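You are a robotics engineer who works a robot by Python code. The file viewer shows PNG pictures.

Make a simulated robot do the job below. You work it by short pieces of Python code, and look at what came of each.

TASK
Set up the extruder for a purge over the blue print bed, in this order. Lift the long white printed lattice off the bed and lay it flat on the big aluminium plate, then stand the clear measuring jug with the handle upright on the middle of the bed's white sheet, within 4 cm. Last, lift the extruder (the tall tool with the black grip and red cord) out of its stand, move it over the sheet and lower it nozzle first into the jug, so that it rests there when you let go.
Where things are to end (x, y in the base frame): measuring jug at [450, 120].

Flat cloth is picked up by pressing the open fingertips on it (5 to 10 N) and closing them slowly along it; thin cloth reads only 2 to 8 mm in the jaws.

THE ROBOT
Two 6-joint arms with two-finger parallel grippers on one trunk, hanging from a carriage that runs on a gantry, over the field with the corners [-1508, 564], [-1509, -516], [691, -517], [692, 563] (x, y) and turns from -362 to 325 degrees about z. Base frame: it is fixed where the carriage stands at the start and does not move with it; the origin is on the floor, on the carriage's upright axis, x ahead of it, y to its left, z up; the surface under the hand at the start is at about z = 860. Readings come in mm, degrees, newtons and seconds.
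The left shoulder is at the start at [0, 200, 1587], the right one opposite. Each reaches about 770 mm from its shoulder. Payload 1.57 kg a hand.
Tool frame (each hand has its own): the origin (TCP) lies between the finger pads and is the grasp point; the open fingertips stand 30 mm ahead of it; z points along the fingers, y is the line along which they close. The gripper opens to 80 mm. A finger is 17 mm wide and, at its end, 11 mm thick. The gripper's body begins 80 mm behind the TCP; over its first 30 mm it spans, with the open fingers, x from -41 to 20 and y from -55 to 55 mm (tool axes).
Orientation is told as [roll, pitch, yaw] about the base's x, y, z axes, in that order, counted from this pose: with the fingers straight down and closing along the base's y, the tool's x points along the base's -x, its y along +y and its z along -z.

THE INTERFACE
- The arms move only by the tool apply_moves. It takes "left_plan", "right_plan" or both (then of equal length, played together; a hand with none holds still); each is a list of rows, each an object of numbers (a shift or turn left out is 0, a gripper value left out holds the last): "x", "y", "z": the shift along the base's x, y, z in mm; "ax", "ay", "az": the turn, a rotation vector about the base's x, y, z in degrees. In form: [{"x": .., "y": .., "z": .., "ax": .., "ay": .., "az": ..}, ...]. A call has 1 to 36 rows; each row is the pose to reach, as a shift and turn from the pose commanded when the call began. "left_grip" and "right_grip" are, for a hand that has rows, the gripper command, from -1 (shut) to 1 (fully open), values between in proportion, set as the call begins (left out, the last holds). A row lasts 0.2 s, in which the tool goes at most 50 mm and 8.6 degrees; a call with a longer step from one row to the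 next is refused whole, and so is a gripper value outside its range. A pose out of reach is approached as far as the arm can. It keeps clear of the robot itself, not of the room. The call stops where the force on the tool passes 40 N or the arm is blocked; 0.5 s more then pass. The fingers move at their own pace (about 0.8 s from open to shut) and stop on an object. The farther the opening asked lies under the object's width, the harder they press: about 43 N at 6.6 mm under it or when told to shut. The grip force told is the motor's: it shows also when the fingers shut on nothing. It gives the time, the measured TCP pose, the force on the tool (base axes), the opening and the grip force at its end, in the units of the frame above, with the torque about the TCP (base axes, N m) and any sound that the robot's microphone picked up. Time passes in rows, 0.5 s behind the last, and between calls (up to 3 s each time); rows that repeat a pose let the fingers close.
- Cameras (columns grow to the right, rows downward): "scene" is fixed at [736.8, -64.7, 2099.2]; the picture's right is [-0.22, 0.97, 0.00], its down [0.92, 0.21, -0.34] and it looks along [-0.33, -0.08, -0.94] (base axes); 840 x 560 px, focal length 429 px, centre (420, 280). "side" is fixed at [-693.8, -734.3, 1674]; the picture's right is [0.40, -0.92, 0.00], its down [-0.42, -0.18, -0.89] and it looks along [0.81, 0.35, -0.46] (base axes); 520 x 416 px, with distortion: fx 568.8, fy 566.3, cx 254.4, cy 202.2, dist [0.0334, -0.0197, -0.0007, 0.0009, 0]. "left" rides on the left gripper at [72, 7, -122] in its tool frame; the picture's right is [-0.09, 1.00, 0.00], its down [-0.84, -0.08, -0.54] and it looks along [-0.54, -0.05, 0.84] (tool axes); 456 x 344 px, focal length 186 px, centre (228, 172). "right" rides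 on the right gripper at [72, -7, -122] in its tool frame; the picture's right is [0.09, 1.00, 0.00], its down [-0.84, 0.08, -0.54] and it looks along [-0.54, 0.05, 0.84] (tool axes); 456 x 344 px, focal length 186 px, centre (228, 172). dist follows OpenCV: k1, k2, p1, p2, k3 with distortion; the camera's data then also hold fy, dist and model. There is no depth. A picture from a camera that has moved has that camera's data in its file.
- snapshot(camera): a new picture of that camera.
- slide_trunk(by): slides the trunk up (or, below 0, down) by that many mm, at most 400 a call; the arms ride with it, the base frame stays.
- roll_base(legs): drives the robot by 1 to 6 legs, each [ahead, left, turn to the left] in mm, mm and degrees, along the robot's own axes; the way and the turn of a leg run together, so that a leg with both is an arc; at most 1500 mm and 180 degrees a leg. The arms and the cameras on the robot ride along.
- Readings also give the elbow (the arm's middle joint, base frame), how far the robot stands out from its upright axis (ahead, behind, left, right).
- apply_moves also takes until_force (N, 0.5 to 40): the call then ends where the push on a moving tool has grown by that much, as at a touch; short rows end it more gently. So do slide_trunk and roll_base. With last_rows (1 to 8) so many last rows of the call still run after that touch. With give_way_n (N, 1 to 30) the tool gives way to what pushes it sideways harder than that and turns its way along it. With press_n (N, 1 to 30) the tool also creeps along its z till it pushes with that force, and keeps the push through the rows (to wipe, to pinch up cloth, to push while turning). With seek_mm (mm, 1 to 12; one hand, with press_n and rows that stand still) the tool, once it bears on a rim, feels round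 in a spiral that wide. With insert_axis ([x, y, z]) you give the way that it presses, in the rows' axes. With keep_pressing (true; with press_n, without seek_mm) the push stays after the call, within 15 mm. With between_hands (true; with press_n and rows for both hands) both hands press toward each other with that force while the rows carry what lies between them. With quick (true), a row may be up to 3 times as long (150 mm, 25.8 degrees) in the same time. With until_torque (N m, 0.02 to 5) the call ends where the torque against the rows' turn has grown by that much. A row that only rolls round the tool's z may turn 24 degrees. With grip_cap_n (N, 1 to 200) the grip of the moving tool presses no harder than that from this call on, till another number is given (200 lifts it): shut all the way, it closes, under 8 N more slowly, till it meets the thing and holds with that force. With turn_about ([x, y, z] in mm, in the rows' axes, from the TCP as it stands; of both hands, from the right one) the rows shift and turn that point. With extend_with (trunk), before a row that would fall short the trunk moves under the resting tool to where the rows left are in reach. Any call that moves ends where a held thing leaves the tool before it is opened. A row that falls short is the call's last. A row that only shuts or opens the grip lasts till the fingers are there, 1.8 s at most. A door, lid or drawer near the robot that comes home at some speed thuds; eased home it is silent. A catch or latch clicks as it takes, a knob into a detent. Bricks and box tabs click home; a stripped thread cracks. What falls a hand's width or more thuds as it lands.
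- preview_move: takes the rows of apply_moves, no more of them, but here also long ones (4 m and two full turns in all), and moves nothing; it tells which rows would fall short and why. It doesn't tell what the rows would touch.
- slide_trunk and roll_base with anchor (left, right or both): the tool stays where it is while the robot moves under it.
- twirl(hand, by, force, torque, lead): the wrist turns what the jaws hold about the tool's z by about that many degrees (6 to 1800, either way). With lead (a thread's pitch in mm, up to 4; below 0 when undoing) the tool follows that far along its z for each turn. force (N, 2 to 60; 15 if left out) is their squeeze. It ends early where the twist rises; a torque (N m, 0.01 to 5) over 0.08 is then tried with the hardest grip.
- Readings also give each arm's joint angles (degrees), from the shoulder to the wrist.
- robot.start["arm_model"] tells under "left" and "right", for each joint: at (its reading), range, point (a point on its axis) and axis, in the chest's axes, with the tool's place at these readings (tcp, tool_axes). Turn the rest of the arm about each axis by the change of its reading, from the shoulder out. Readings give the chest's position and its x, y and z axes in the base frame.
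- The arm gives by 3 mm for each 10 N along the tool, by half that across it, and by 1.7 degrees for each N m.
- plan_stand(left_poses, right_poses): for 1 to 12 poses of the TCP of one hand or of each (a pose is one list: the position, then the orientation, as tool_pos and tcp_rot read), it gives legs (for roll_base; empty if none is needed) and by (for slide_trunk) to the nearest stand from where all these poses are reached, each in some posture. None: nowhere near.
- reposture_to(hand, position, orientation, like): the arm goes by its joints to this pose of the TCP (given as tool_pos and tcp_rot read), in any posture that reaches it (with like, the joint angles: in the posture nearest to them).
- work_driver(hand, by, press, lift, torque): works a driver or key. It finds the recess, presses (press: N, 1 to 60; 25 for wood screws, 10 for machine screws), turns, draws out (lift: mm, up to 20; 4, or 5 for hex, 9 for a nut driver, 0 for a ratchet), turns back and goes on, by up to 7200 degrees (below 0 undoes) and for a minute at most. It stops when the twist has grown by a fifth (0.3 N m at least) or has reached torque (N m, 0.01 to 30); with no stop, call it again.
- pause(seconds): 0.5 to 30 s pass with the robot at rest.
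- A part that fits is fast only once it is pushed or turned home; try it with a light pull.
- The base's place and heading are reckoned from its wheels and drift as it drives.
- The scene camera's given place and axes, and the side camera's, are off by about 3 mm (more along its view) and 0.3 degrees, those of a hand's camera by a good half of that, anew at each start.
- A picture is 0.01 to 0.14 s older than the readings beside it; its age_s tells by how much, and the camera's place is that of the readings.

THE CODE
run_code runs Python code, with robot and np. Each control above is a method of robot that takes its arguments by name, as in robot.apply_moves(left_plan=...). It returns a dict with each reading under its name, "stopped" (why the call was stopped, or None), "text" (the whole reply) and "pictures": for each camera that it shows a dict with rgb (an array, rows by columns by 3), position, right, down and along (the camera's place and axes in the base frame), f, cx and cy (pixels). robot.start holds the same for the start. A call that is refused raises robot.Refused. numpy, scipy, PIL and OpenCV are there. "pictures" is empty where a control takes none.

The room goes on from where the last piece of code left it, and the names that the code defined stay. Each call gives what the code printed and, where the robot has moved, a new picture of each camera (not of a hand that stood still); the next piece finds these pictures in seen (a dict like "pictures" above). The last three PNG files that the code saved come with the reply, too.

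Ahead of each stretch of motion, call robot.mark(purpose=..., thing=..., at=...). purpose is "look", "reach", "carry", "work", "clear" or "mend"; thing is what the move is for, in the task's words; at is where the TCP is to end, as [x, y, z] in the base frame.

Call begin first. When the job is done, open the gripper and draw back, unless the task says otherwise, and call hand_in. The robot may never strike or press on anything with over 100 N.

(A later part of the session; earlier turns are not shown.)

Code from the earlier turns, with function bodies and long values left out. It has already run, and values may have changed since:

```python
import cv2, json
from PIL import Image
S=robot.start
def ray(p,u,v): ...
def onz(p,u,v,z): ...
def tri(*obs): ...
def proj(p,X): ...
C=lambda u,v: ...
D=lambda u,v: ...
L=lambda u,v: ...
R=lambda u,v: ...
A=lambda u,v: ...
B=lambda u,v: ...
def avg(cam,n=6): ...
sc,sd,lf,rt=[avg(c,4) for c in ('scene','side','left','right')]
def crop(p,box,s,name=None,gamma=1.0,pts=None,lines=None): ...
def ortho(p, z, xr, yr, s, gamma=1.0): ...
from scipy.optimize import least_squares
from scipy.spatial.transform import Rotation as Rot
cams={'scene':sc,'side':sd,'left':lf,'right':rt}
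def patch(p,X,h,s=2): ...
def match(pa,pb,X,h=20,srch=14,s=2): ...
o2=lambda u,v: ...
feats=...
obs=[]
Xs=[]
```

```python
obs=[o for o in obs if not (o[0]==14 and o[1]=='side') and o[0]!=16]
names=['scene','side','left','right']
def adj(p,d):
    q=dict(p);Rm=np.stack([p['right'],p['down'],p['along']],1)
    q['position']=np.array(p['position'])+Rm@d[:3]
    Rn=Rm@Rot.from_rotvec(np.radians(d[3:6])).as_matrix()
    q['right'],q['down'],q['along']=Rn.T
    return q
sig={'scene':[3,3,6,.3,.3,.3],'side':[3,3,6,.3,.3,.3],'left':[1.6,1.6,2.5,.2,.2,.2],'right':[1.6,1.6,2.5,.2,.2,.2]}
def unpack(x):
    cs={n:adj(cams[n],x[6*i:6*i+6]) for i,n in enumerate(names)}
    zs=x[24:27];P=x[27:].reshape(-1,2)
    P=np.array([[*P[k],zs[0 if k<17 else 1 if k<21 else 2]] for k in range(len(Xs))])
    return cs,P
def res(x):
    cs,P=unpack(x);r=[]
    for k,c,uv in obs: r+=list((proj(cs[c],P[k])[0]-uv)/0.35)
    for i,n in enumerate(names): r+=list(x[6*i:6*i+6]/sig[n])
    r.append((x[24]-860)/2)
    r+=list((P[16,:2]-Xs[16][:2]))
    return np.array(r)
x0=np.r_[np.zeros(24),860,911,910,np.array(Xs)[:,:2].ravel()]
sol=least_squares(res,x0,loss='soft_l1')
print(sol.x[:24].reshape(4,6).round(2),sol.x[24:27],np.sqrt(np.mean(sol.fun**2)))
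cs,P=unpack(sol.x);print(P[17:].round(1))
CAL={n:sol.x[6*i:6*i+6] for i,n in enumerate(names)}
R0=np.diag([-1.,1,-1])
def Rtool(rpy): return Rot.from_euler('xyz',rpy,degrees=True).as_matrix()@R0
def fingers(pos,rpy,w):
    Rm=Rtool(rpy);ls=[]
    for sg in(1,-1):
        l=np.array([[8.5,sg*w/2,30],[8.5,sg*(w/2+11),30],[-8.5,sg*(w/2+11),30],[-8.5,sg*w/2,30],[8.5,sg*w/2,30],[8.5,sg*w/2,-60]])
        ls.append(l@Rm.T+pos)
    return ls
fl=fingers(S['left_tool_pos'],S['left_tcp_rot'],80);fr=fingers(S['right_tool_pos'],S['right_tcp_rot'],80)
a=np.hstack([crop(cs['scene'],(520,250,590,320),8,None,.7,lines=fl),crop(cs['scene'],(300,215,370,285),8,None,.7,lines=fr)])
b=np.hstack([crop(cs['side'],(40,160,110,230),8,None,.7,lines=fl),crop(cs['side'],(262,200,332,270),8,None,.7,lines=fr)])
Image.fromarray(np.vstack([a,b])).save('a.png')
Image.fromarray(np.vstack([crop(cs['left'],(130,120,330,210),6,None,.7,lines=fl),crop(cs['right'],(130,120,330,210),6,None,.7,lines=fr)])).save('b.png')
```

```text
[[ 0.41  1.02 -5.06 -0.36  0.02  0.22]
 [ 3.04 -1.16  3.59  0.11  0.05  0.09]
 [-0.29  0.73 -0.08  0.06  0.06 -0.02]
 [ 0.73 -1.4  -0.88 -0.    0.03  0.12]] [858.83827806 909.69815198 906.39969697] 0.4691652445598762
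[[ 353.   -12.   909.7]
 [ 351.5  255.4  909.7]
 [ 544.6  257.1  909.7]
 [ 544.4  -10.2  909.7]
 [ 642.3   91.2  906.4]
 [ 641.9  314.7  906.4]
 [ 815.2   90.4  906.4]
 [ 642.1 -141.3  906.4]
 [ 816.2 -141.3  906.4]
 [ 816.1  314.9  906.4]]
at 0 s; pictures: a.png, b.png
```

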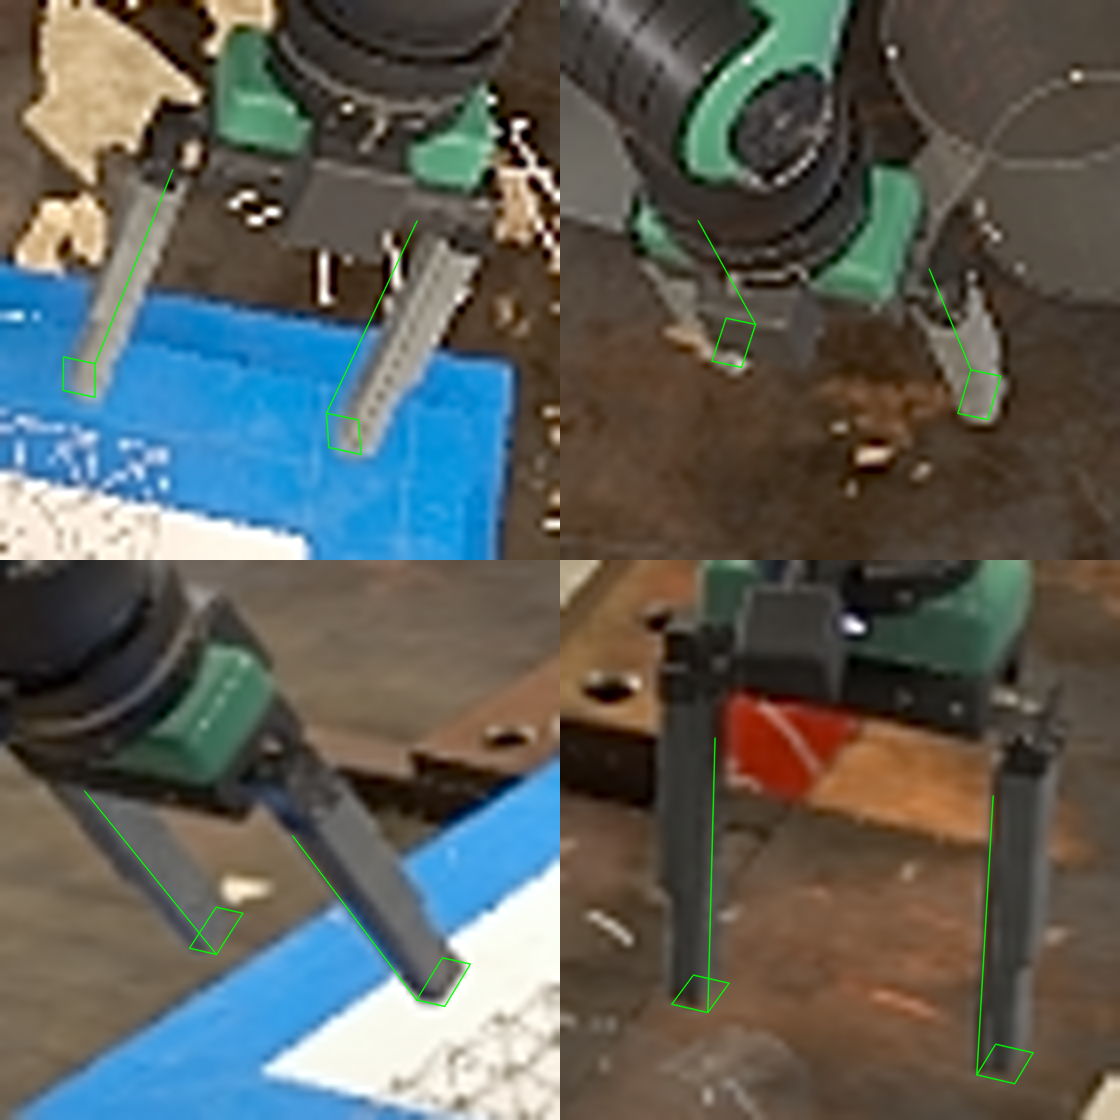

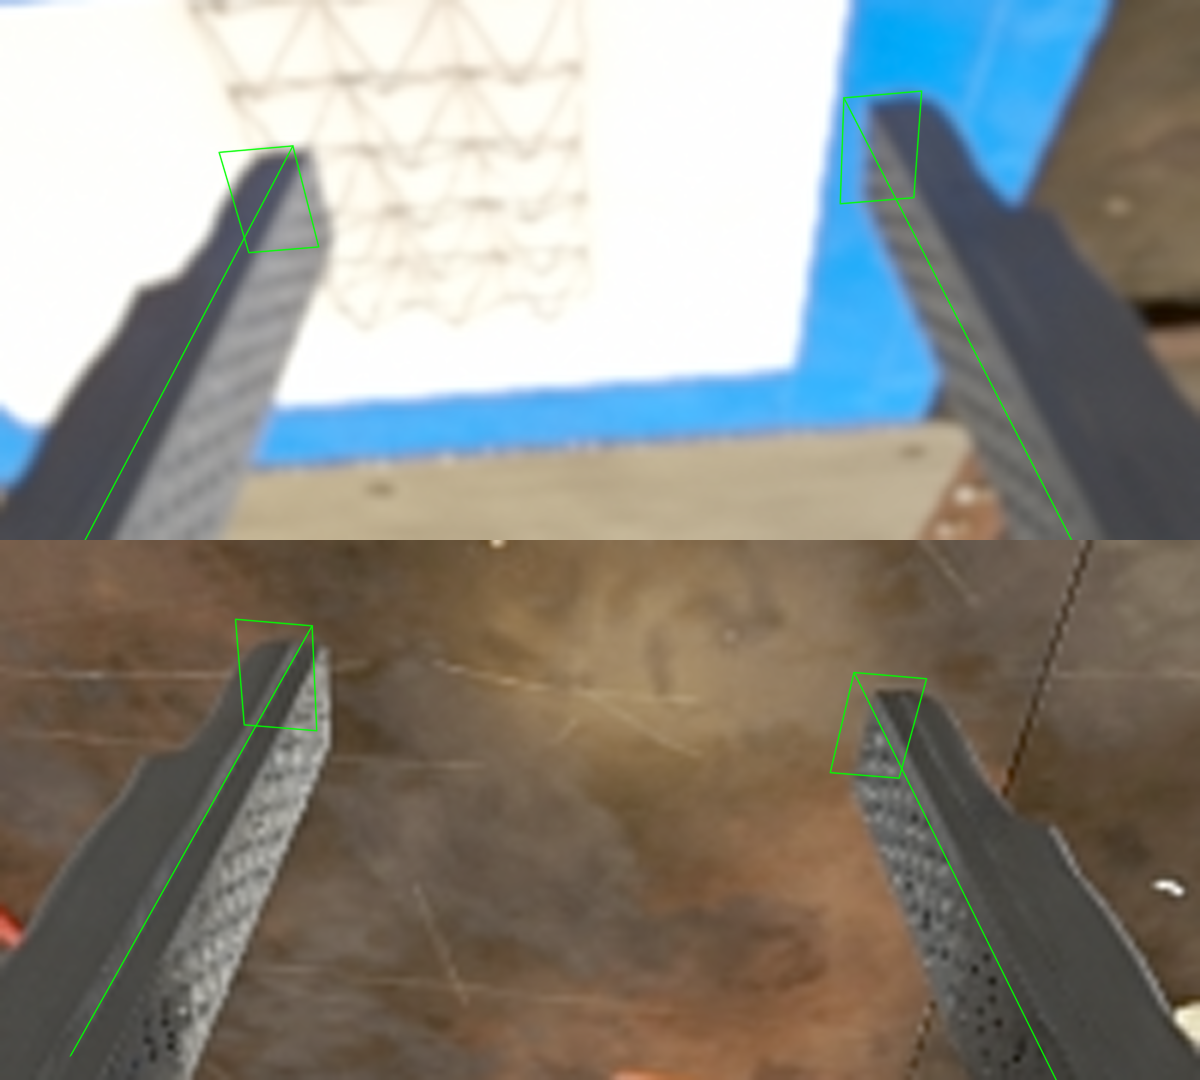

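```python
TL=lambda t:Rtool(S['left_tcp_rot'])@np.array(t,float)+S['left_tool_pos']
TR=lambda t:Rtool(S['right_tcp_rot'])@np.array(t,float)+S['right_tool_pos']
fx=[('left',TL([0,-40,30]),(130+322.5/6,120+196/6),(.4,1.2)),('left',TL([0,40,30]),(130+866/6,120+149/6),(.4,1.2)),
('right',TR([0,-40,30]),(130+329.5/6,120+158/6),(.4,1.2)),('right',TR([0,40,30]),(130+863.5/6,120+201/6),(.4,1.2)),
('scene',TL([0,-45.5,30]),(520+88/8,250+384/8),(.5,.6)),('scene',TL([0,45.5,30]),(520+352/8,250+440/8),(.5,.6)),('scene',TR([0,45.5,30]),(300+422/8,215+402/8),(.5,.6)),
('side',TL([0,-45.5,30]),(40+437/8,160+421/8),(.5,.6)),('side',TR([0,45.5,30]),(262+132/8,200+432/8),(.5,.6)),('side',TR([0,-45.5,30]),(262+440/8,200+503/8),(.5,.6))]
def res2(x):
    cs,P=unpack(x)
    return np.r_[res(x),np.concatenate([(proj(cs[c],X)[0]-uv)/s for c,X,uv,s in fx])]
sol=least_squares(res2,sol.x,loss='soft_l1')
print(sol.x[:24].reshape(4,6).round(2),sol.x[24:27],np.sqrt(np.mean(sol.fun**2)),sol.fun[-20:].round(1))
cs,P=unpack(sol.x);print(P[17:21].round(1),P[17:21].mean(0))
CAL={n:sol.x[6*i:6*i+6] for i,n in enumerate(names)}
ZB=sol.x[25]
LL=lambda u,v,z=ZB+0.8:onz(cs['left'],135+u/9,85+v/9,z).round(1)
for q in [(170,168),(370,157),(595,143),(815,122),(245,324),(818,280),(305,452),(822,416),(826,528),(830,612),(833,692),(838,752)]: print(q,LL(*q))
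o=[ortho(cs[c],ZB+.8,(310,510),(100,220),4,1.6) for c in('scene','side','left')]
Image.fromarray(np.hstack(o)).save('a.png')
```

```text
[[-0.73  0.39 -2.58 -0.33 -0.02  0.32]
 [ 3.32 -0.96  3.63  0.07  0.12  0.12]
 [-2.98  0.72  0.81  0.07 -0.03 -0.01]
 [-1.54 -3.39 -1.17 -0.07  0.    0.21]] [858.85737029 909.61077041 906.24461001] 0.5791720362508378 [ 0.9  0.2 -0.9  0.4  0.4 -0.8 -2.8 -0.8 -0.1 -0.9  0.3 -0.8  0.6 -0.6
 -0.1 -0.3  0.5 -0.4 -0.4 -0.6]
[[352.8 -14.5 909.6]
 [351.5 252.1 909.6]
 [544.  253.5 909.6]
 [543.5 -13.3 909.6]] [447.91454023 119.45895953 909.61077041]
(170, 168) [330.6 122.5 910.4]
(370, 157) [331.9 146.1 910.4]
(595, 143) [333.  172.6 910.4]
(815, 122) [333.1 198.6 910.4]
(245, 324) [356.1 121.3 910.4]
(818, 280) [357.8 196.7 910.4]
(305, 452) [381.8 119.9 910.4]
(822, 416) [384.  194.8 910.4]
(826, 528) [410.1 193.1 910.4]
(830, 612) [433.2 191.7 910.4]
(833, 692) [458.9 190.  910.4]
(838, 752) [481.  189.1 910.4]
at 0 s; pictures: a.png
```

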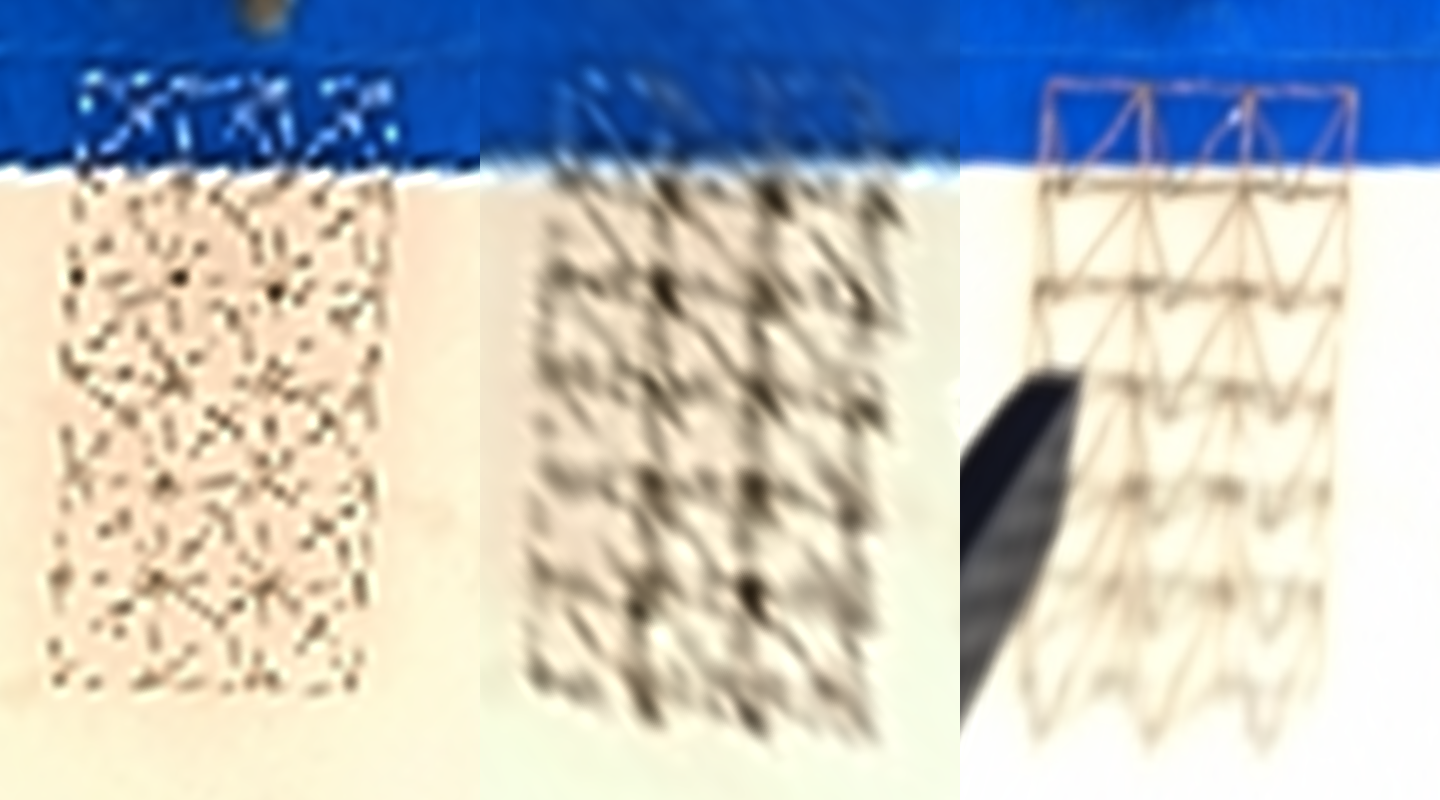

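```python
SC,SD,LF,RT=cs['scene'],cs['side'],cs['left'],cs['right']
A=lambda u,v:(SC,235+u/8,125+v/8)
B=lambda u,v:(SD,290+u/5,180+v/5)
def onx(p,u,v,x):
    o,d=ray(p,u,v); return (o+d*(x-o[0])/d[0]).round(1)
def ony(p,u,v,y):
    o,d=ray(p,u,v); return (o+d*(y-o[1])/d[1]).round(1)
print('cap',tri(A(228,140),B(411,74)))
print('box top +x -y',tri(A(175,408),B(530,318)))
print('box top +x +y',tri(A(441,461),B(284,268)))
print('box top -x +y',tri(A(508,266),B(228,368)))
print('box top -x -y',onz(*B(489,429),1134).round(1))
print('stand plate +x -y',tri(A(160,588),B(598,512)))
print('box bottom +x+y', onx(*A(497,592),217))
print('box bottom -x+y', onx(*B(220,585),139),'-x-y',onx(*B(455,640),139))
print('nozzle',onx(*B(319,855),178),ony(*B(319,855),-577))
for z in (950,1000,1030,1060,1090): print('spool',onz(*A(303,663),z).round(1))
print('spool hub?',tri(A(303,663),B(525,370)))
print('post',tri(A(178,615),B(570,490)))
crop(SD,(215,240,305,350),9,'a.png',0.6)
crop(SC,(325,190,395,260),12,'b.png',0.6)
crop(RT,(210,0,456,120),5,'c.png',0.7)
```

```text
cap (array([ 182.1, -577.4, 1240.3]), [0.2, 0.2])
box top +x -y (array([ 216.9, -622.3, 1134.3]), [0.5, 0.5])
box top +x +y (array([ 217. , -531.4, 1134. ]), [0.8, 0.8])
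box top -x +y (array([ 141.2, -532.4, 1134.7]), [0.2, 0.2])
box top -x -y [ 140.1 -623.8 1134. ]
stand plate +x -y (array([ 238.7, -653.9, 1043.9]), [0.1, 0.1])
box bottom +x+y [ 217.  -535.7 1049. ]
box bottom -x+y [ 139.  -536.2 1043.4] -x-y [ 139.  -621.4 1044.9]
nozzle [ 178.  -574.4  896.8] [ 163.9 -577.   909.4]
spool [ 213.1 -642.2  950. ]
spool [ 235.9 -617.1 1000. ]
spool [ 249.6 -602.1 1030. ]
spool [ 263.3 -587.  1060. ]
spool [ 277. -572. 1090.]
spool hub? (array([ 270.8, -600.3, 1070.3]), [17.5, 17.5])
post (array([ 247.9, -642.6, 1045.1]), [0.7, 0.7])
at 0 s; pictures: a.png, b.png, c.png
```

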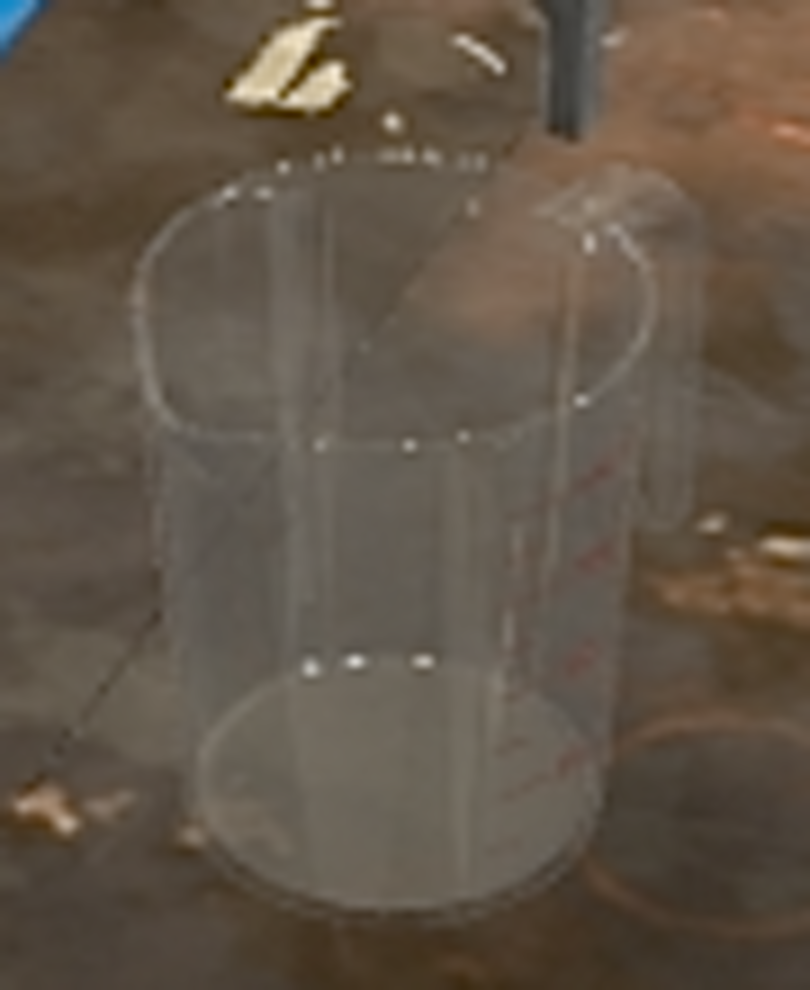

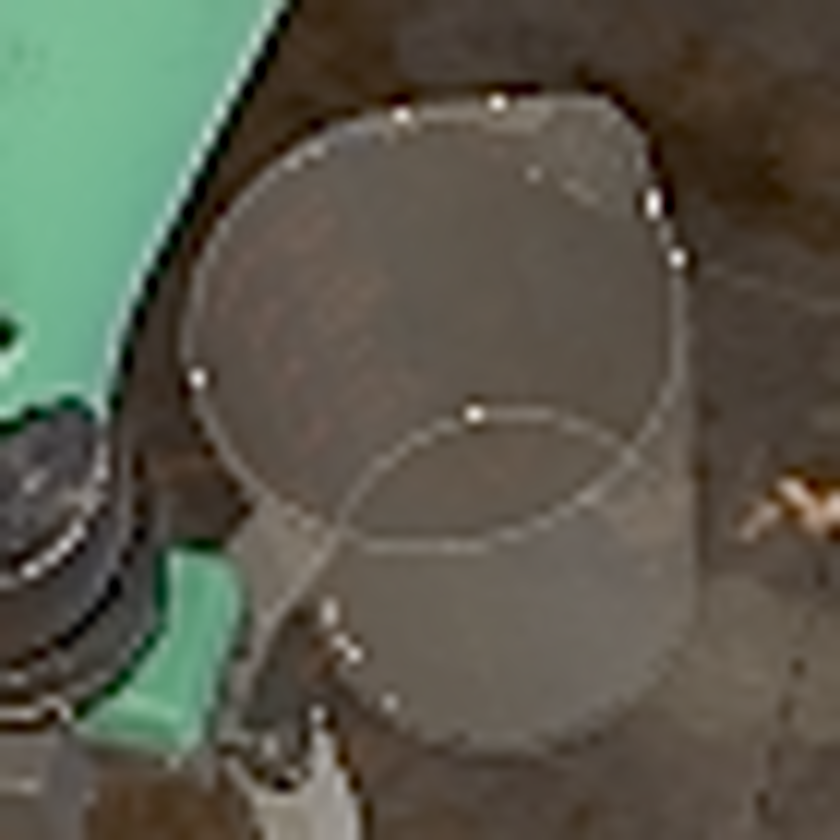

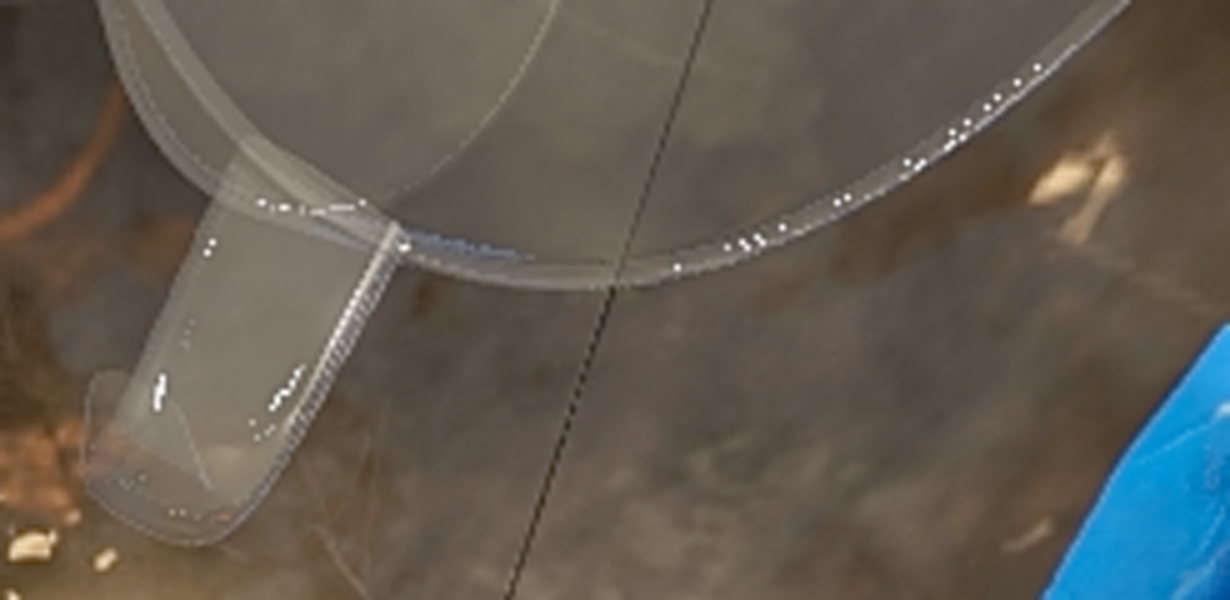

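```python
D=lambda u,v:(SD,215+u/9,240+v/9)
C=lambda u,v:(SC,325+u/12,190+v/12)
R=lambda u,v:(RT,210+u/5,v/5)
def fitc(pts,x0,z=None):
    def f(x):
        zz=x[2] if z is None else z
        return [np.linalg.norm(onz(*p,zz)[:2]-x[:2])-x[3] for p in pts]+[0 if z is None else x[2]-z]
    s=least_squares(f,x0);return s.x.round(1),s.fun.round(1)
rim=[D(410,444),D(463,437),D(581,400),D(652,290),D(400,156),D(230,193),D(138,300),D(283,167),
C(197,378),C(190,320),C(300,158),C(403,115),C(680,330),C(630,460),C(440,547),C(235,470),
R(570,276),R(740,252),R(900,172),R(1060,50),R(145,10),R(250,140),R(450,258)]
print(fitc(rim,[207,-360,1003,55]))
bot=[D(400,920),D(190,800),D(606,800),D(250,880),D(540,885),C(500,757),C(400,728),C(620,718),C(695,600),R(103,20),R(150,135),R(210,197)]
print(fitc(bot,[207,-360,860,48],860))
for q in [(245,140),(400,230),(118,415),(290,460),(130,530),(225,535),(200,235),(350,335)]: print(q,onz(*R(*q),1000).round(1),onz(*R(*q),990).round(1))
print('handle bottom',tri(D(662,520),R(135,430)))
print('handle bend',tri(D(660,195),R(175,490)))
```

```text
(array([ 211.1, -358. , 1003.3,   58.3]), array([ 0. , -0.8,  0.1,  0.5, -0.5, -1.2,  0.8,  1. , -0.5,  0.6, -0.7,
        0.2, -0.2,  0.6, -0.6,  1. , -0.4,  0.3,  0.1,  0. ,  0.4, -0.3,
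       -0.6,  0. ]))
(array([ 211.5, -358.1,  860. ,   49.8]), array([-0.7,  0.2,  1.3, -0.4,  0.3,  0.1, -0.6,  0.1,  0.5, -0. , -0.4,
       -0.4,  0. ]))
(245, 140) [ 260.  -388.9 1000. ] [ 259.  -387.7  990. ]
(400, 230) [ 266.2 -370.8 1000. ] [ 265.7 -368.   990. ]
(118, 415) [ 287.1 -399.3 1000. ] [ 288.3 -398.9  990. ]
(290, 460) [ 290.2 -377.9 1000. ] [ 291.6 -375.7  990. ]
(130, 530) [ 300.1 -396.4 1000. ] [ 302.4 -395.8  990. ]
(225, 535) [ 299.7 -384.3 1000. ] [ 301.9 -382.7  990. ]
(200, 235) [ 268.6 -392.3 1000. ] [ 268.3 -391.4  990. ]
(350, 335) [ 276.4 -373.8 1000. ] [ 276.8 -371.3  990. ]
handle bottom (array([ 304.2, -391.1,  884.4]), [0.8, 0.8])
handle bend (array([ 297.6, -390.5,  986.4]), [0.5, 0.5])
at 0 s; pictures: none, as the robot has not moved
```

```python
def circ(c,r,n=48):
    t=np.linspace(0,2*np.pi,n+1);return np.stack([c[0]+r*np.cos(t),c[1]+r*np.sin(t),np.full(n+1,c[2])],1)
def boxl(c,hx,hy,z0,z1):
    q=np.array([[hx,hy],[hx,-hy],[-hx,-hy],[-hx,hy],[hx,hy]])+c
    return [np.c_[q,np.full(5,z)] for z in(z0,z1)]+[np.array([[*p,z0],[*p,z1]]) for p in q[:4]]
ls=[]
for z in (1050,1065,1080):
    pts=[A(180,660),A(445,660),A(300,785),A(225,595),A(400,745),A(205,750),A(420,605)]
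    c,e=fitc(pts,[260,-590,z,45],z);print(c,e);ls.append(circ(c[:3],c[3]))
crop(SD,(310,180,430,380),6,'a.png',0.6,lines=ls+boxl(np.array([178.8,-577.5]),38,45.5,1044,1134)+[circ([180,-577.5,1240],27),circ([180,-577.5,1190],18)])
crop(SD,(365,230,420,320),12,'b.png',0.6)
crop(SD,(320,285,390,385),11,'c.png',0.5)
```

```text
[ 260.9 -588.7 1050.    44.8] [ 0.9  1.6 -0.7 -0.5 -0.1 -0.  -1.2  0. ]
[ 267.7 -581.2 1065.    44.1] [ 0.9  1.6 -0.7 -0.4 -0.1 -0.  -1.2  0. ]
[ 274.5 -573.8 1080.    43.5] [ 0.9  1.5 -0.7 -0.4 -0.1 -0.  -1.2  0. ]
at 0 s; pictures: a.png, b.png, c.png
```

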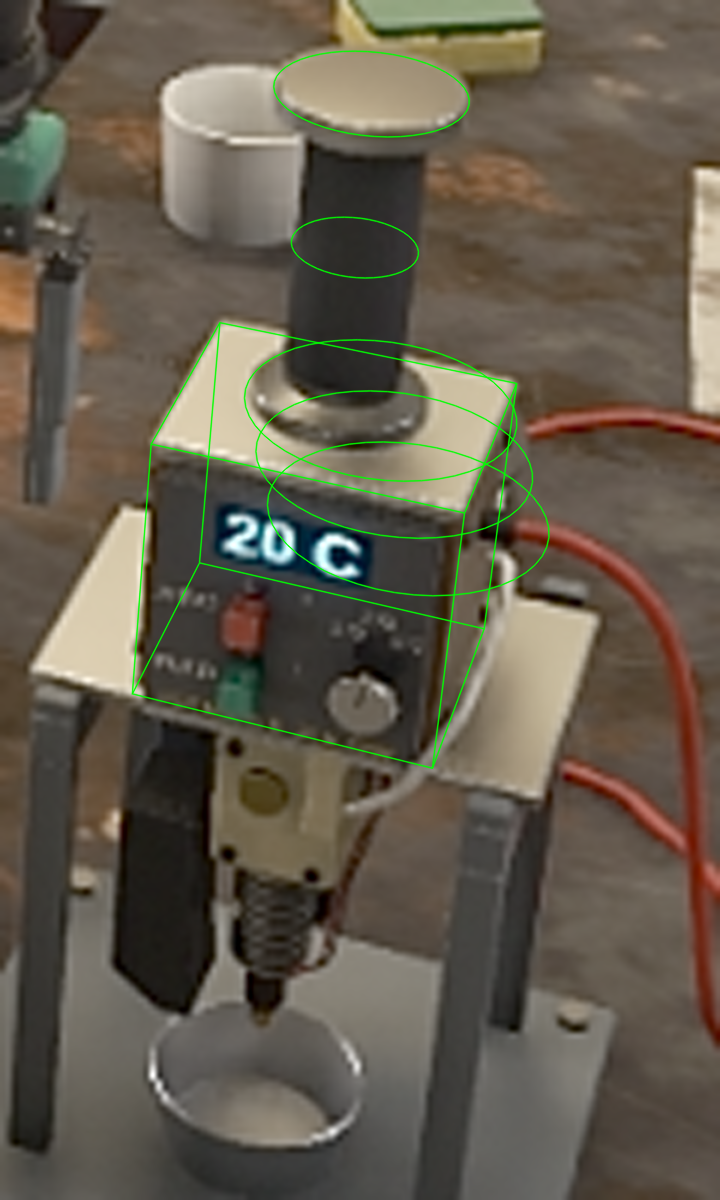

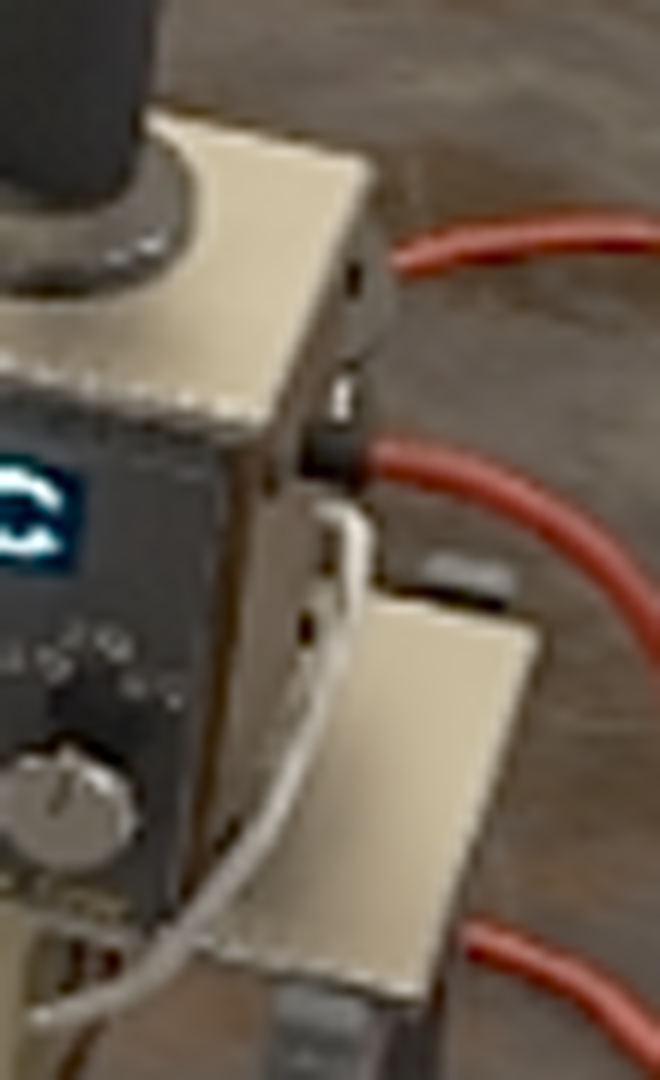

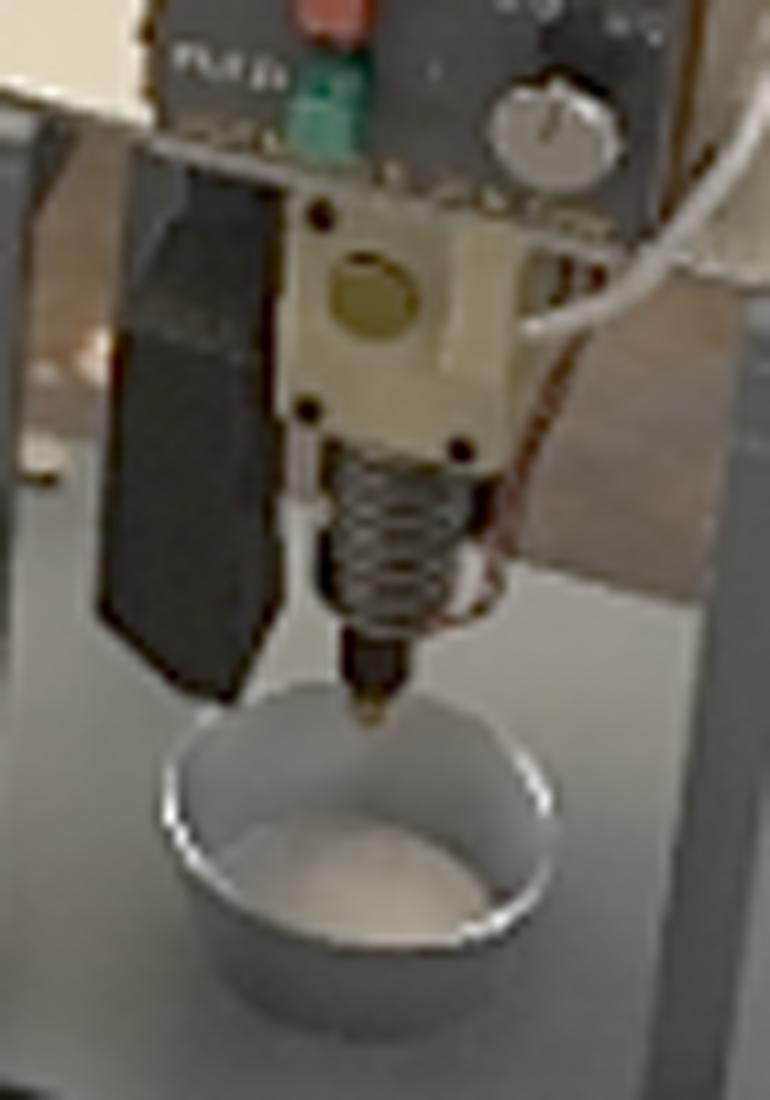

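```python
AM=S['arm_model']
def fk(h,q):
    m=AM[h];Rm=np.eye(3);t=np.zeros(3);pts=[]
    for i in range(7):
        p=np.array(m['point'][i]);pts.append(Rm@p+t)
        if i==2: continue
        Ri=Rot.from_rotvec(np.array(m['axis'][i])*np.radians(q[i]-m['at'][i])).as_matrix()
        t=t+Rm@(p-Ri@p);Rm=Rm@Ri
    return Rm@np.array(m['tcp'])+t,Rm@np.array(m['tool_axes']).T,np.array(pts)
idx=[0,1,3,4,5,6]
def ik(h,pos,rpy,chest,q0,head=0):
    Rc=Rot.from_euler('z',head,degrees=True).as_matrix()
    p=Rc.T@(np.array(pos,float)-chest);Rt=Rc.T@Rtool(rpy)
    rg=np.array(AM[h]['range'])[idx]
    def full(x):
        q=np.zeros(7);q[idx]=x;return q
    def f(x):
        a,b,_=fk(h,full(x));return np.r_[a-p,300*Rot.from_matrix(b@Rt.T).as_rotvec()]
    s=least_squares(f,np.clip(np.array(q0,float)[idx],rg[:,0]+.1,rg[:,1]-.1),bounds=(rg[:,0],rg[:,1]),max_nfev=60)
    return full(s.x),np.linalg.norm(s.fun)
def chk(h,poses,chest,q0,head=0):
    print(h,'chest',chest,head)
    for p,r in poses:
        q0,e=ik(h,p,r,np.array(chest,float),q0,head);print('  ',p,r,q0[idx].round(),round(e,1))
    return q0
qL=S['left_joint angles'];qR=S['right_joint angles']
chk('left',[([410,156,985],[0,-15,-3]),([406,156,955],[0,0,-3.3]),([406,156,940],[0,0,-3.3]),([420,156,1000],[0,-18,-3.3])],[150,0,1630],qL)
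chk('left',[([406,156,990],[0,0,-3]),([406,156,940],[0,0,-3.3]),([550,156,1000],[0,-22,-3.3]),([700,156,936],[0,0,-3.3])],[460,-44,1630],qL)
for ch in ([100,0,1630],[100,0,1587],[60,60,1587],[100,60,1630]):
  chk('right',[([295,-390,1050],[0,-35,-21]),([295,-390,985],[0,-35,-21]),([295,-390,1090],[0,-35,-21]),([430,-130,1090],[0,-35,-10]),([538,120,1090],[0,-35,0]),([538,120,1036],[0,-35,0])],ch,[29,10,60,0,-40,-29])
for ch in ([-250,-250,1630],[-200,-150,1630]):
  chk('right',[([95,-546,1190],[0,-80,-20]),([180,-577,1190],[0,-80,-20]),([180,-577,1370],[0,-80,-20])],ch,[29,10,90,0,-20,-29])
print(robot.plan_stand(left_poses=[[406,156,940,0,0,-3.3],[406,156,990,0,0,-3.3],[710,156,936,0,0,-3.3]]))
```

```text
left chest [150, 0, 1630] 0
   [410, 156, 985] [0, -15, -3] [-11.  -6.  73.  -3. -52.  10.] 0.0
   [406, 156, 955] [0, 0, -3.3] [-10.  10.  45.  -0. -55.   6.] 4.2
   [406, 156, 940] [0, 0, -3.3] [-10.  13.  36.  -0. -50.   6.] 0.0
   [420, 156, 1000] [0, -18, -3.3] [-11.  -7.  77.  -3. -52.   9.] 0.0
left chest [460, -44, 1630] 0
   [406, 156, 990] [0, 0, -3] [ -1. -48.  94.  -0. -46.  -3.] 0.0
   [406, 156, 940] [0, 0, -3.3] [ -1. -39.  75.  -0. -36.  -3.] 0.0
   [550, 156, 1000] [0, -22, -3.3] [ 42. -39.  93.  24. -41. -62.] 0.0
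   [700, 156, 936] [0, 0, -3.3] [  0.   9.  42.  -0. -51.  -3.] 0.0
right chest [100, 0, 1630] 0
Traceback (most recent call last):
  File "code12", line 31, in <module>
    chk('right',[([295,-390,1050],[0,-35,-21]),([295,-390,985],[0,-35,-21]),([295,-390,1090],[0,-35,-21]),([430,-130,1090],[0,-35,-10]),([538,120,1090],[0,-35,0]),([538,120,1036],[0,-35,0])],ch,[29,10,60,0,-40,-29])
    ~~~^^^^^^^^^^^^^^^^^^^^^^^^^^^^^^^^^^^^^^^^^^^^^^^^^^^^^^^^^^^^^^^^^^^^^^^^^^^^^^^^^^^^^^^^^^^^^^^^^^^^^^^^^^^^^^^^^^^^^^^^^^^^^^^^^^^^^^^^^^^^^^^^^^^^^^^^^^^^^^^^^^^^^^^^^^^^^^^^^^^^^^^^^^^^^^^^^^^^^^^^^^^^^^^^
  File "code12", line 25, in chk
    q0,e=ik(h,p,r,np.array(chest,float),q0,head);print('  ',p,r,q0[idx].round(),round(e,1))
         ~~^^^^^^^^^^^^^^^^^^^^^^^^^^^^^^^^^^^^^
  File "code12", line 20, in ik
    s=least_squares(f,np.clip(np.array(q0,float)[idx],rg[:,0]+.1,rg[:,1]-.1),bounds=(rg[:,0],rg[:,1]),max_nfev=60)
                              ~~~~~~~~~~~~~~~~~~^^^^^
IndexError: index 6 is out of bounds for axis 0 with size 6
at 0 s; pictures: none, as the robot has not moved
```

```python
for ch in ([100,0,1630],[100,0,1587],[150,60,1630],[100,60,1630]):
  chk('right',[([295,-390,1050],[0,-35,-21]),([295,-390,985],[0,-35,-21]),([295,-390,1090],[0,-35,-21]),([430,-130,1090],[0,-35,-10]),([538,120,1090],[0,-35,0]),([538,120,1036],[0,-35,0])],ch,[29,10,0,60,0,-40,-29])
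for ch in ([-250,-250,1630],[-200,-150,1630]):
  chk('right',[([95,-546,1190],[0,-80,-20]),([180,-577,1190],[0,-80,-20]),([180,-577,1370],[0,-80,-20])],ch,[29,10,0,90,0,-20,-29])
print(robot.plan_stand(left_poses=[[406,156,940,0,0,-3.3],[406,156,990,0,0,-3.3],[710,156,936,0,0,-3.3]]))
print(robot.plan_stand(left_poses=[[406,156,940,0,0,-3.3],[406,156,990,0,0,-3.3]]))
print(robot.preview_move(left_plan=[dict(x=86,y=-43,z=-10,ay=28.6,az=-3),dict(x=86,y=-43,z=-61,ay=28.6,az=-3)])['text'])
crop(SD,(0,0,520,416),2.2,'a.png',0.8)
```

```text
right chest [100, 0, 1630] 0
   [295, -390, 1050] [0, -35, -21] [ 63. -17.  91.  30. -51. -56.] 0.0
   [295, -390, 985] [0, -35, -21] [ 63.  -9.  66.  40. -36. -70.] 0.0
   [295, -390, 1090] [0, -35, -21] [ 61. -20. 102.  26. -55. -49.] 9.8
   [430, -130, 1090] [0, -35, -10] [-24.  -8.  93. -23. -55.  42.] 7.2
   [538, 120, 1090] [0, -35, 0] [-45.  45.  14. -39. -38.  72.] 25.1
   [538, 120, 1036] [0, -35, 0] [-45.  40.  14. -42. -33.  75.] 58.5
right chest [100, 0, 1587] 0
   [295, -390, 1050] [0, -35, -21] [ 60. -20. 102.  26. -55. -49.] 11.3
   [295, -390, 985] [0, -35, -21] [ 63. -15.  83.  32. -46. -60.] 0.0
   [295, -390, 1090] [0, -35, -21] [ 57. -24. 111.  22. -55. -42.] 31.2
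   [430, -130, 1090] [0, -35, -10] [-21. -12. 101. -20. -55.  37.] 32.3
   [538, 120, 1090] [0, -35, 0] [-46.  49.  14. -37. -43.  69.] 1.2
   [538, 120, 1036] [0, -35, 0] [-45.  44.  14. -40. -37.  72.] 31.6
right chest [150, 60, 1630] 0
   [295, -390, 1050] [0, -35, -21] [ 80. -10.  82.  35. -55. -74.] 19.7
   [295, -390, 985] [0, -35, -21] [ 83.  -1.  58.  43. -48. -90.] 0.0
   [295, -390, 1090] [0, -35, -21] [ 76. -14.  93.  32. -55. -67.] 41.1
   [430, -130, 1090] [0, -35, -10] [-12. -20. 104. -16. -52.  28.] 0.0
   [538, 120, 1090] [0, -35, 0] [-45.  22.  54. -30. -54.  58.] 0.0
   [538, 120, 1036] [0, -35, 0] [-45.  35.  14. -48. -33.  82.] 7.2
right chest [100, 60, 1630] 0
   [295, -390, 1050] [0, -35, -21] [ 70.  -7.  82.  32. -55. -63.] 0.9
   [295, -390, 985] [0, -35, -21] [ 70.   1.  55.  43. -40. -79.] 0.0
   [295, -390, 1090] [0, -35, -21] [ 67. -11.  92.  29. -55. -56.] 24.0
   [430, -130, 1090] [0, -35, -10] [ -9. -11.  97. -14. -53.  24.] 0.0
   [538, 120, 1090] [0, -35, 0] [-40.  36.  29. -34. -42.  61.] 0.0
   [538, 120, 1036] [0, -35, 0] [-39.  38.  14. -43. -30.  73.] 31.3
right chest [-250, -250, 1630] 0
   [95, -546, 1190] [0, -80, -20] [  9. -20.  92.  55.  14. -52.] 0.0
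   [180, -577, 1190] [0, -80, -20] [ 13.  -4.  78.  50.   9. -48.] 0.0
   [180, -577, 1370] [0, -80, -20] [ 13.  -5. 124. -11. -39.  10.] 0.0
right chest [-200, -150, 1630] 0
   [95, -546, 1190] [0, -80, -20] [  54.  -19.   91.   98.  -34. -107.] 0.0
   [180, -577, 1190] [0, -80, -20] [  41.   -4.   78.  103.  -22. -108.] 0.0
   [180, -577, 1370] [0, -80, -20] [ 41.  -5. 124.  31. -44. -28.] 0.0
{'stopped': None, 'text': 'legs: None\nby: None', 'legs': None, 'by': None, 'pictures': {}}
{'stopped': None, 'text': 'legs: [[375.0, -150.0, 0.0]]\nby: 0.0', 'legs': [[375.0, -150.0, 0.0]], 'by': 0.0, 'pictures': {}}
left hand would fall short: row 1, 2 (row 1: joint 5 at its end (1 is at the shoulder); short by 78.0 mm and 24.0 degrees; no clear posture reaches the last pose from here; with extend_with the robot looks for a place from which the rows are in reach)
at 0 s; pictures: scene, side, a.png
```

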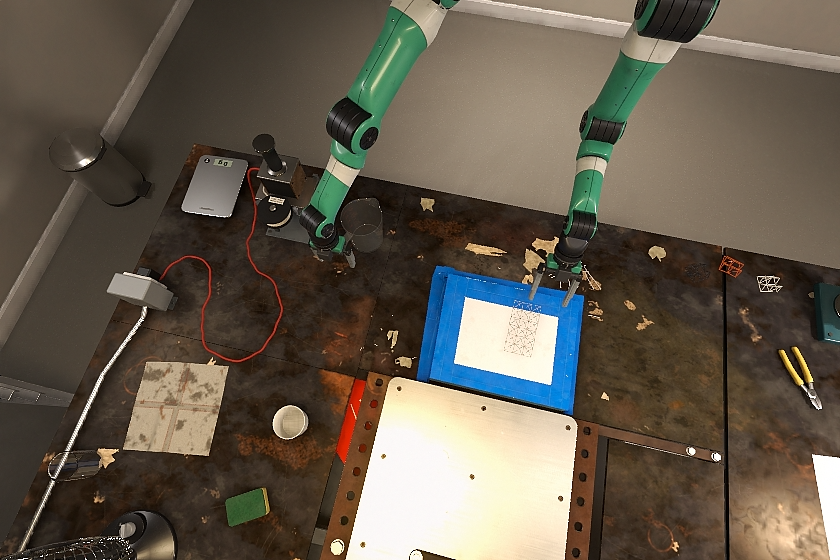

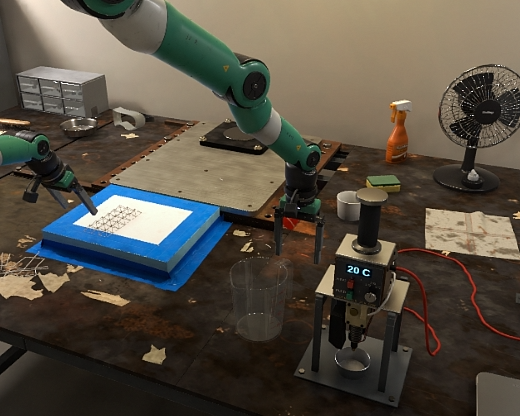

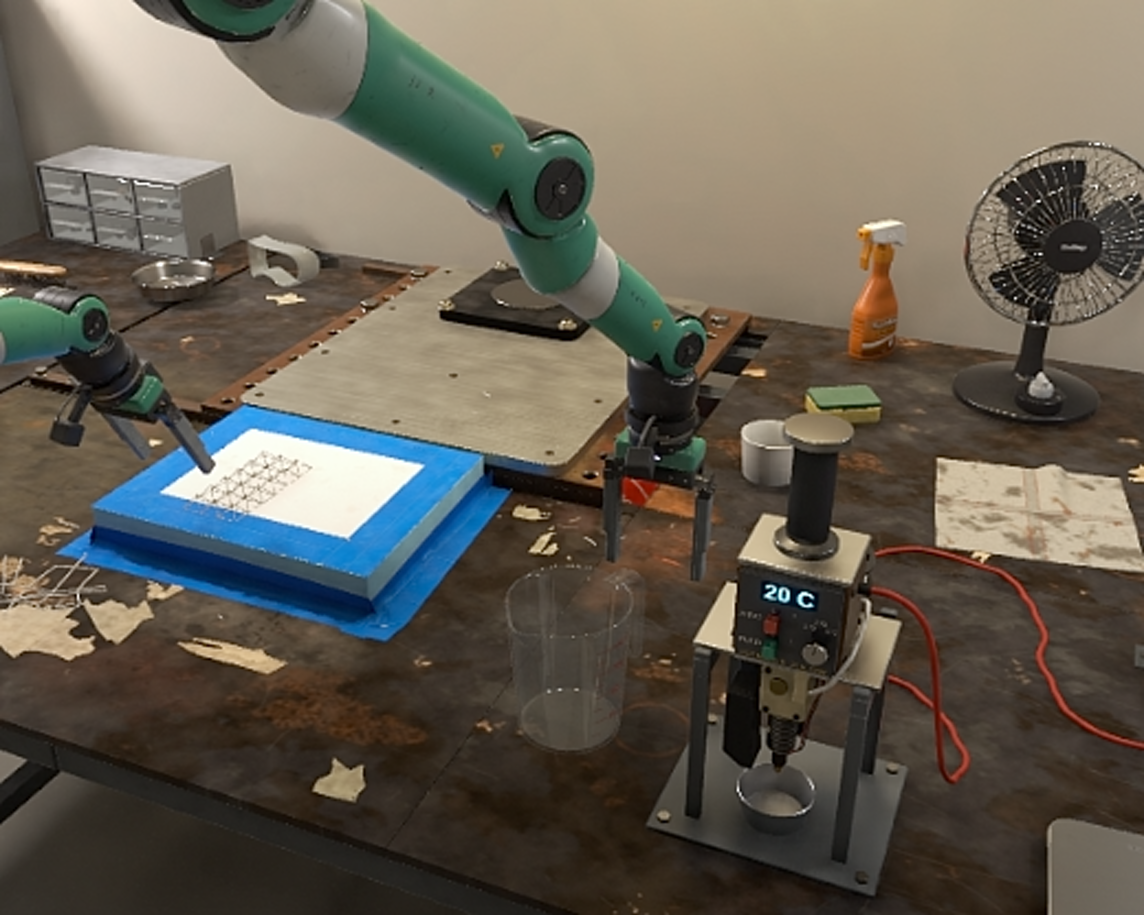

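```python
from scipy.interpolate import PchipInterpolator
last=S
def show(r,hs=('left','right')):
    global last;last=r
    print('stopped:',r['stopped'],'t',r['t'],'base',r['robot x, y, heading'],'chest',r['chest position'])
    for h in hs: print(h,r[h+'_tool_pos'],r[h+'_tcp_rot'],'F',r[h+'_wrist_force'],'T',r[h+'_ft_torque'],'w',r[h+'_gripper_width'],r[h+'_finger_force'],'q',r[h+'_joint angles'])
    for l in r['text'].split('\n'):
        if l.split(':')[0] not in S: print('  >',l)
def rows(h,wps,step=35,astep=6.5,ease=True,n=None):
    p0=np.array(last[h+'_tool_pos']);R_0=Rtool(last[h+'_tcp_rot'])
    V=[np.zeros(6)]+[np.r_[np.array(p)-p0,Rot.from_matrix(Rtool(r)@R_0.T).as_rotvec(degrees=True)] for p,r in wps]
    V=np.array(V);d=np.diff(V,axis=0)
    s=np.r_[0,np.cumsum(np.maximum(np.linalg.norm(d[:,:3],axis=1)/step,np.linalg.norm(d[:,3:],axis=1)/astep)+1e-6)]
    f=PchipInterpolator(s,V)
    if n is None: n=max(2,int(np.ceil(s[-1]*(1.3 if ease else 1))))
    u=np.arange(1,n+1)/n
    if ease: u=.5*u+.5*(3*u*u-2*u**3)
    return [dict(zip(('x','y','z','ax','ay','az'),map(float,v.round(2)))) for v in f(u*s[-1])]
robot.mark(purpose='reach',thing='long white printed lattice',at=[406,156,940])
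show(robot.slide_trunk(by=47,anchor='left'))
show(robot.roll_base(legs=[[165,0,0]],anchor='left'))
pl=rows('left',[([402,156.3,972],[0,-12,-3.3])])
print(robot.preview_move(left_plan=pl)['text'])
print(robot.preview_move(left_plan=rows('left',[([402,156.3,972],[0,-12,-3.3]),([406,156,947],[0,0,-3.3]),([406,156,937],[0,0,-3.3])]))['text'])
```

```text
stopped: None t 1.3 base [1.1, -1.5, 0.0] chest [0.1, -0.1, 1634.1]
left [321.0, 198.8, 999.8] [-0.1, -28.8, 0.0] F [0.8, 0.2, 0.6] T [-0.02, 0.0, 0.0] w 79.9 0.0 q [0.1, -3.3, 0.0, 67.4, 0.2, -35.3, -0.2]
right [346.6, -395.2, 1045.7] [0.0, 0.1, 0.0] F [0.0, -0.6, 0.8] T [0.04, -0.05, -0.01] w 80.1 0.0 q [29.5, 46.5, 0.0, 2.6, 0.0, -49.2, -29.5]
stopped: None t 5.4 base [170.0, 5.1, -0.4] chest [169.2, -0.1, 1634.8]
left [325.6, 197.9, 1000.6] [-0.1, -28.7, -0.2] F [0.6, 0.1, -0.7] T [-0.02, -0.03, -0.03] w 79.9 0.0 q [-0.2, -31.1, 0.0, 86.8, 0.0, -27.1, 0.2]
right [513.9, -397.7, 1046.4] [0.1, 0.1, -0.1] F [-0.2, 0.6, 0.1] T [0.03, -0.02, 0.03] w 80.1 0.0 q [29.5, 46.6, 0.0, 2.5, 0.0, -49.2, -29.5]
every row is in reach
every row is in reach
at 5 s; pictures: scene, right, left, side
```

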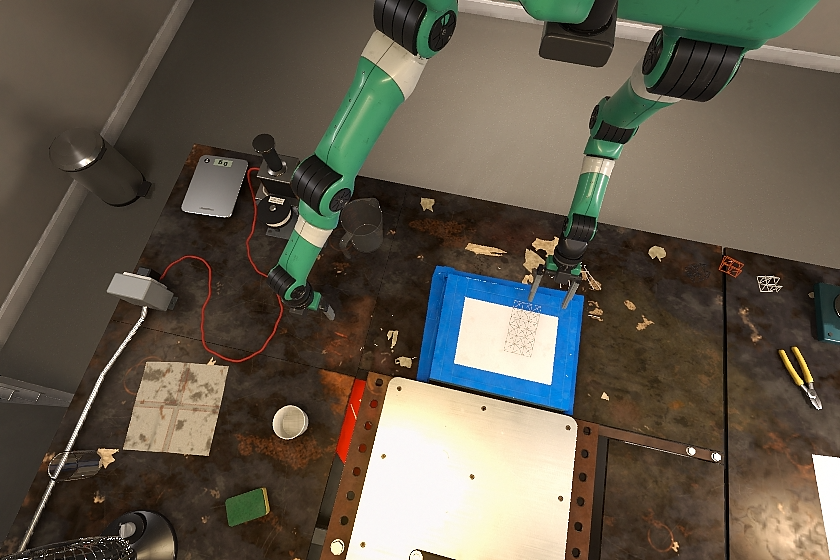

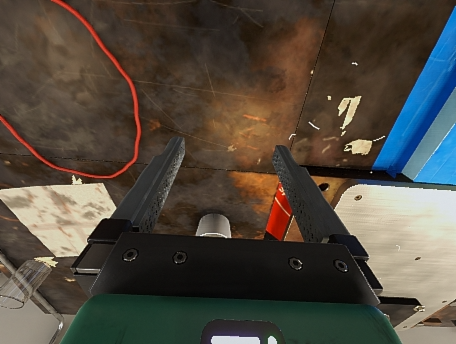

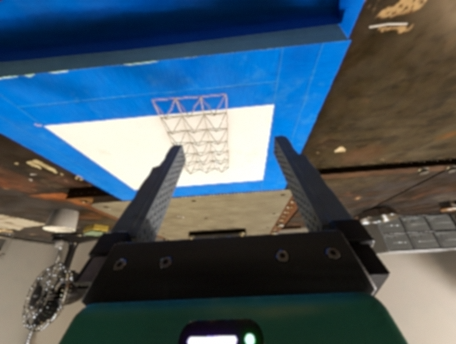

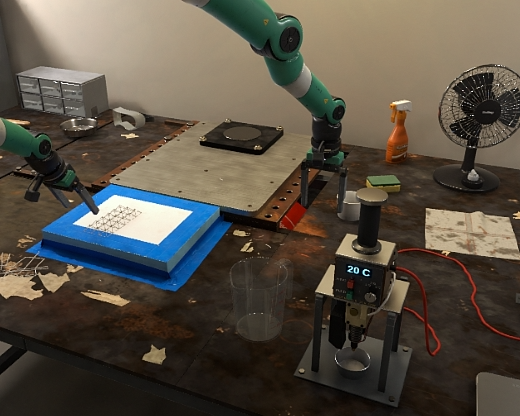

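```python
show(robot.apply_moves(left_plan=rows('left',[([402,156.3,968],[0,-10,-3.3])]),left_grip=1),['left'])
def cam(n,k=3): return adj(avg(n,k),CAL[n])
l1=cam('left')
def latt(c,yaw,z,cell=25):
    Rz=Rot.from_euler('z',yaw,degrees=True).as_matrix();ls=[]
    for i in range(7): ls.append(np.array([[(i-3)*cell,-1.5*cell,0],[(i-3)*cell,1.5*cell,0]])@Rz.T+[c[0],c[1],z])
    for j in range(4): ls.append(np.array([[-3*cell,(j-1.5)*cell,0],[3*cell,(j-1.5)*cell,0]])@Rz.T+[c[0],c[1],z])
    return ls
crop(l1,(150,40,310,220),6,'a.png',1.6)
crop(l1,(150,40,310,220),6,'b.png',1.6,lines=latt((406,156),-3.3,910.4))
```

```text
stopped: None t 6.8 base [170.1, 5.1, -0.4] chest [169.3, -0.1, 1634.8]
left [402.6, 155.3, 967.6] [0.1, -10.0, -3.2] F [0.5, 0.3, 0.6] T [0.0, 0.02, -0.01] w 79.9 0.0 q [-12.1, -5.0, 0.0, 66.7, -2.2, -52.0, 10.3]
  > left joints allow a turn about the tool's z of: [180.0, -160.0]
at 7 s; pictures: scene, left, side, a.png, b.png
```

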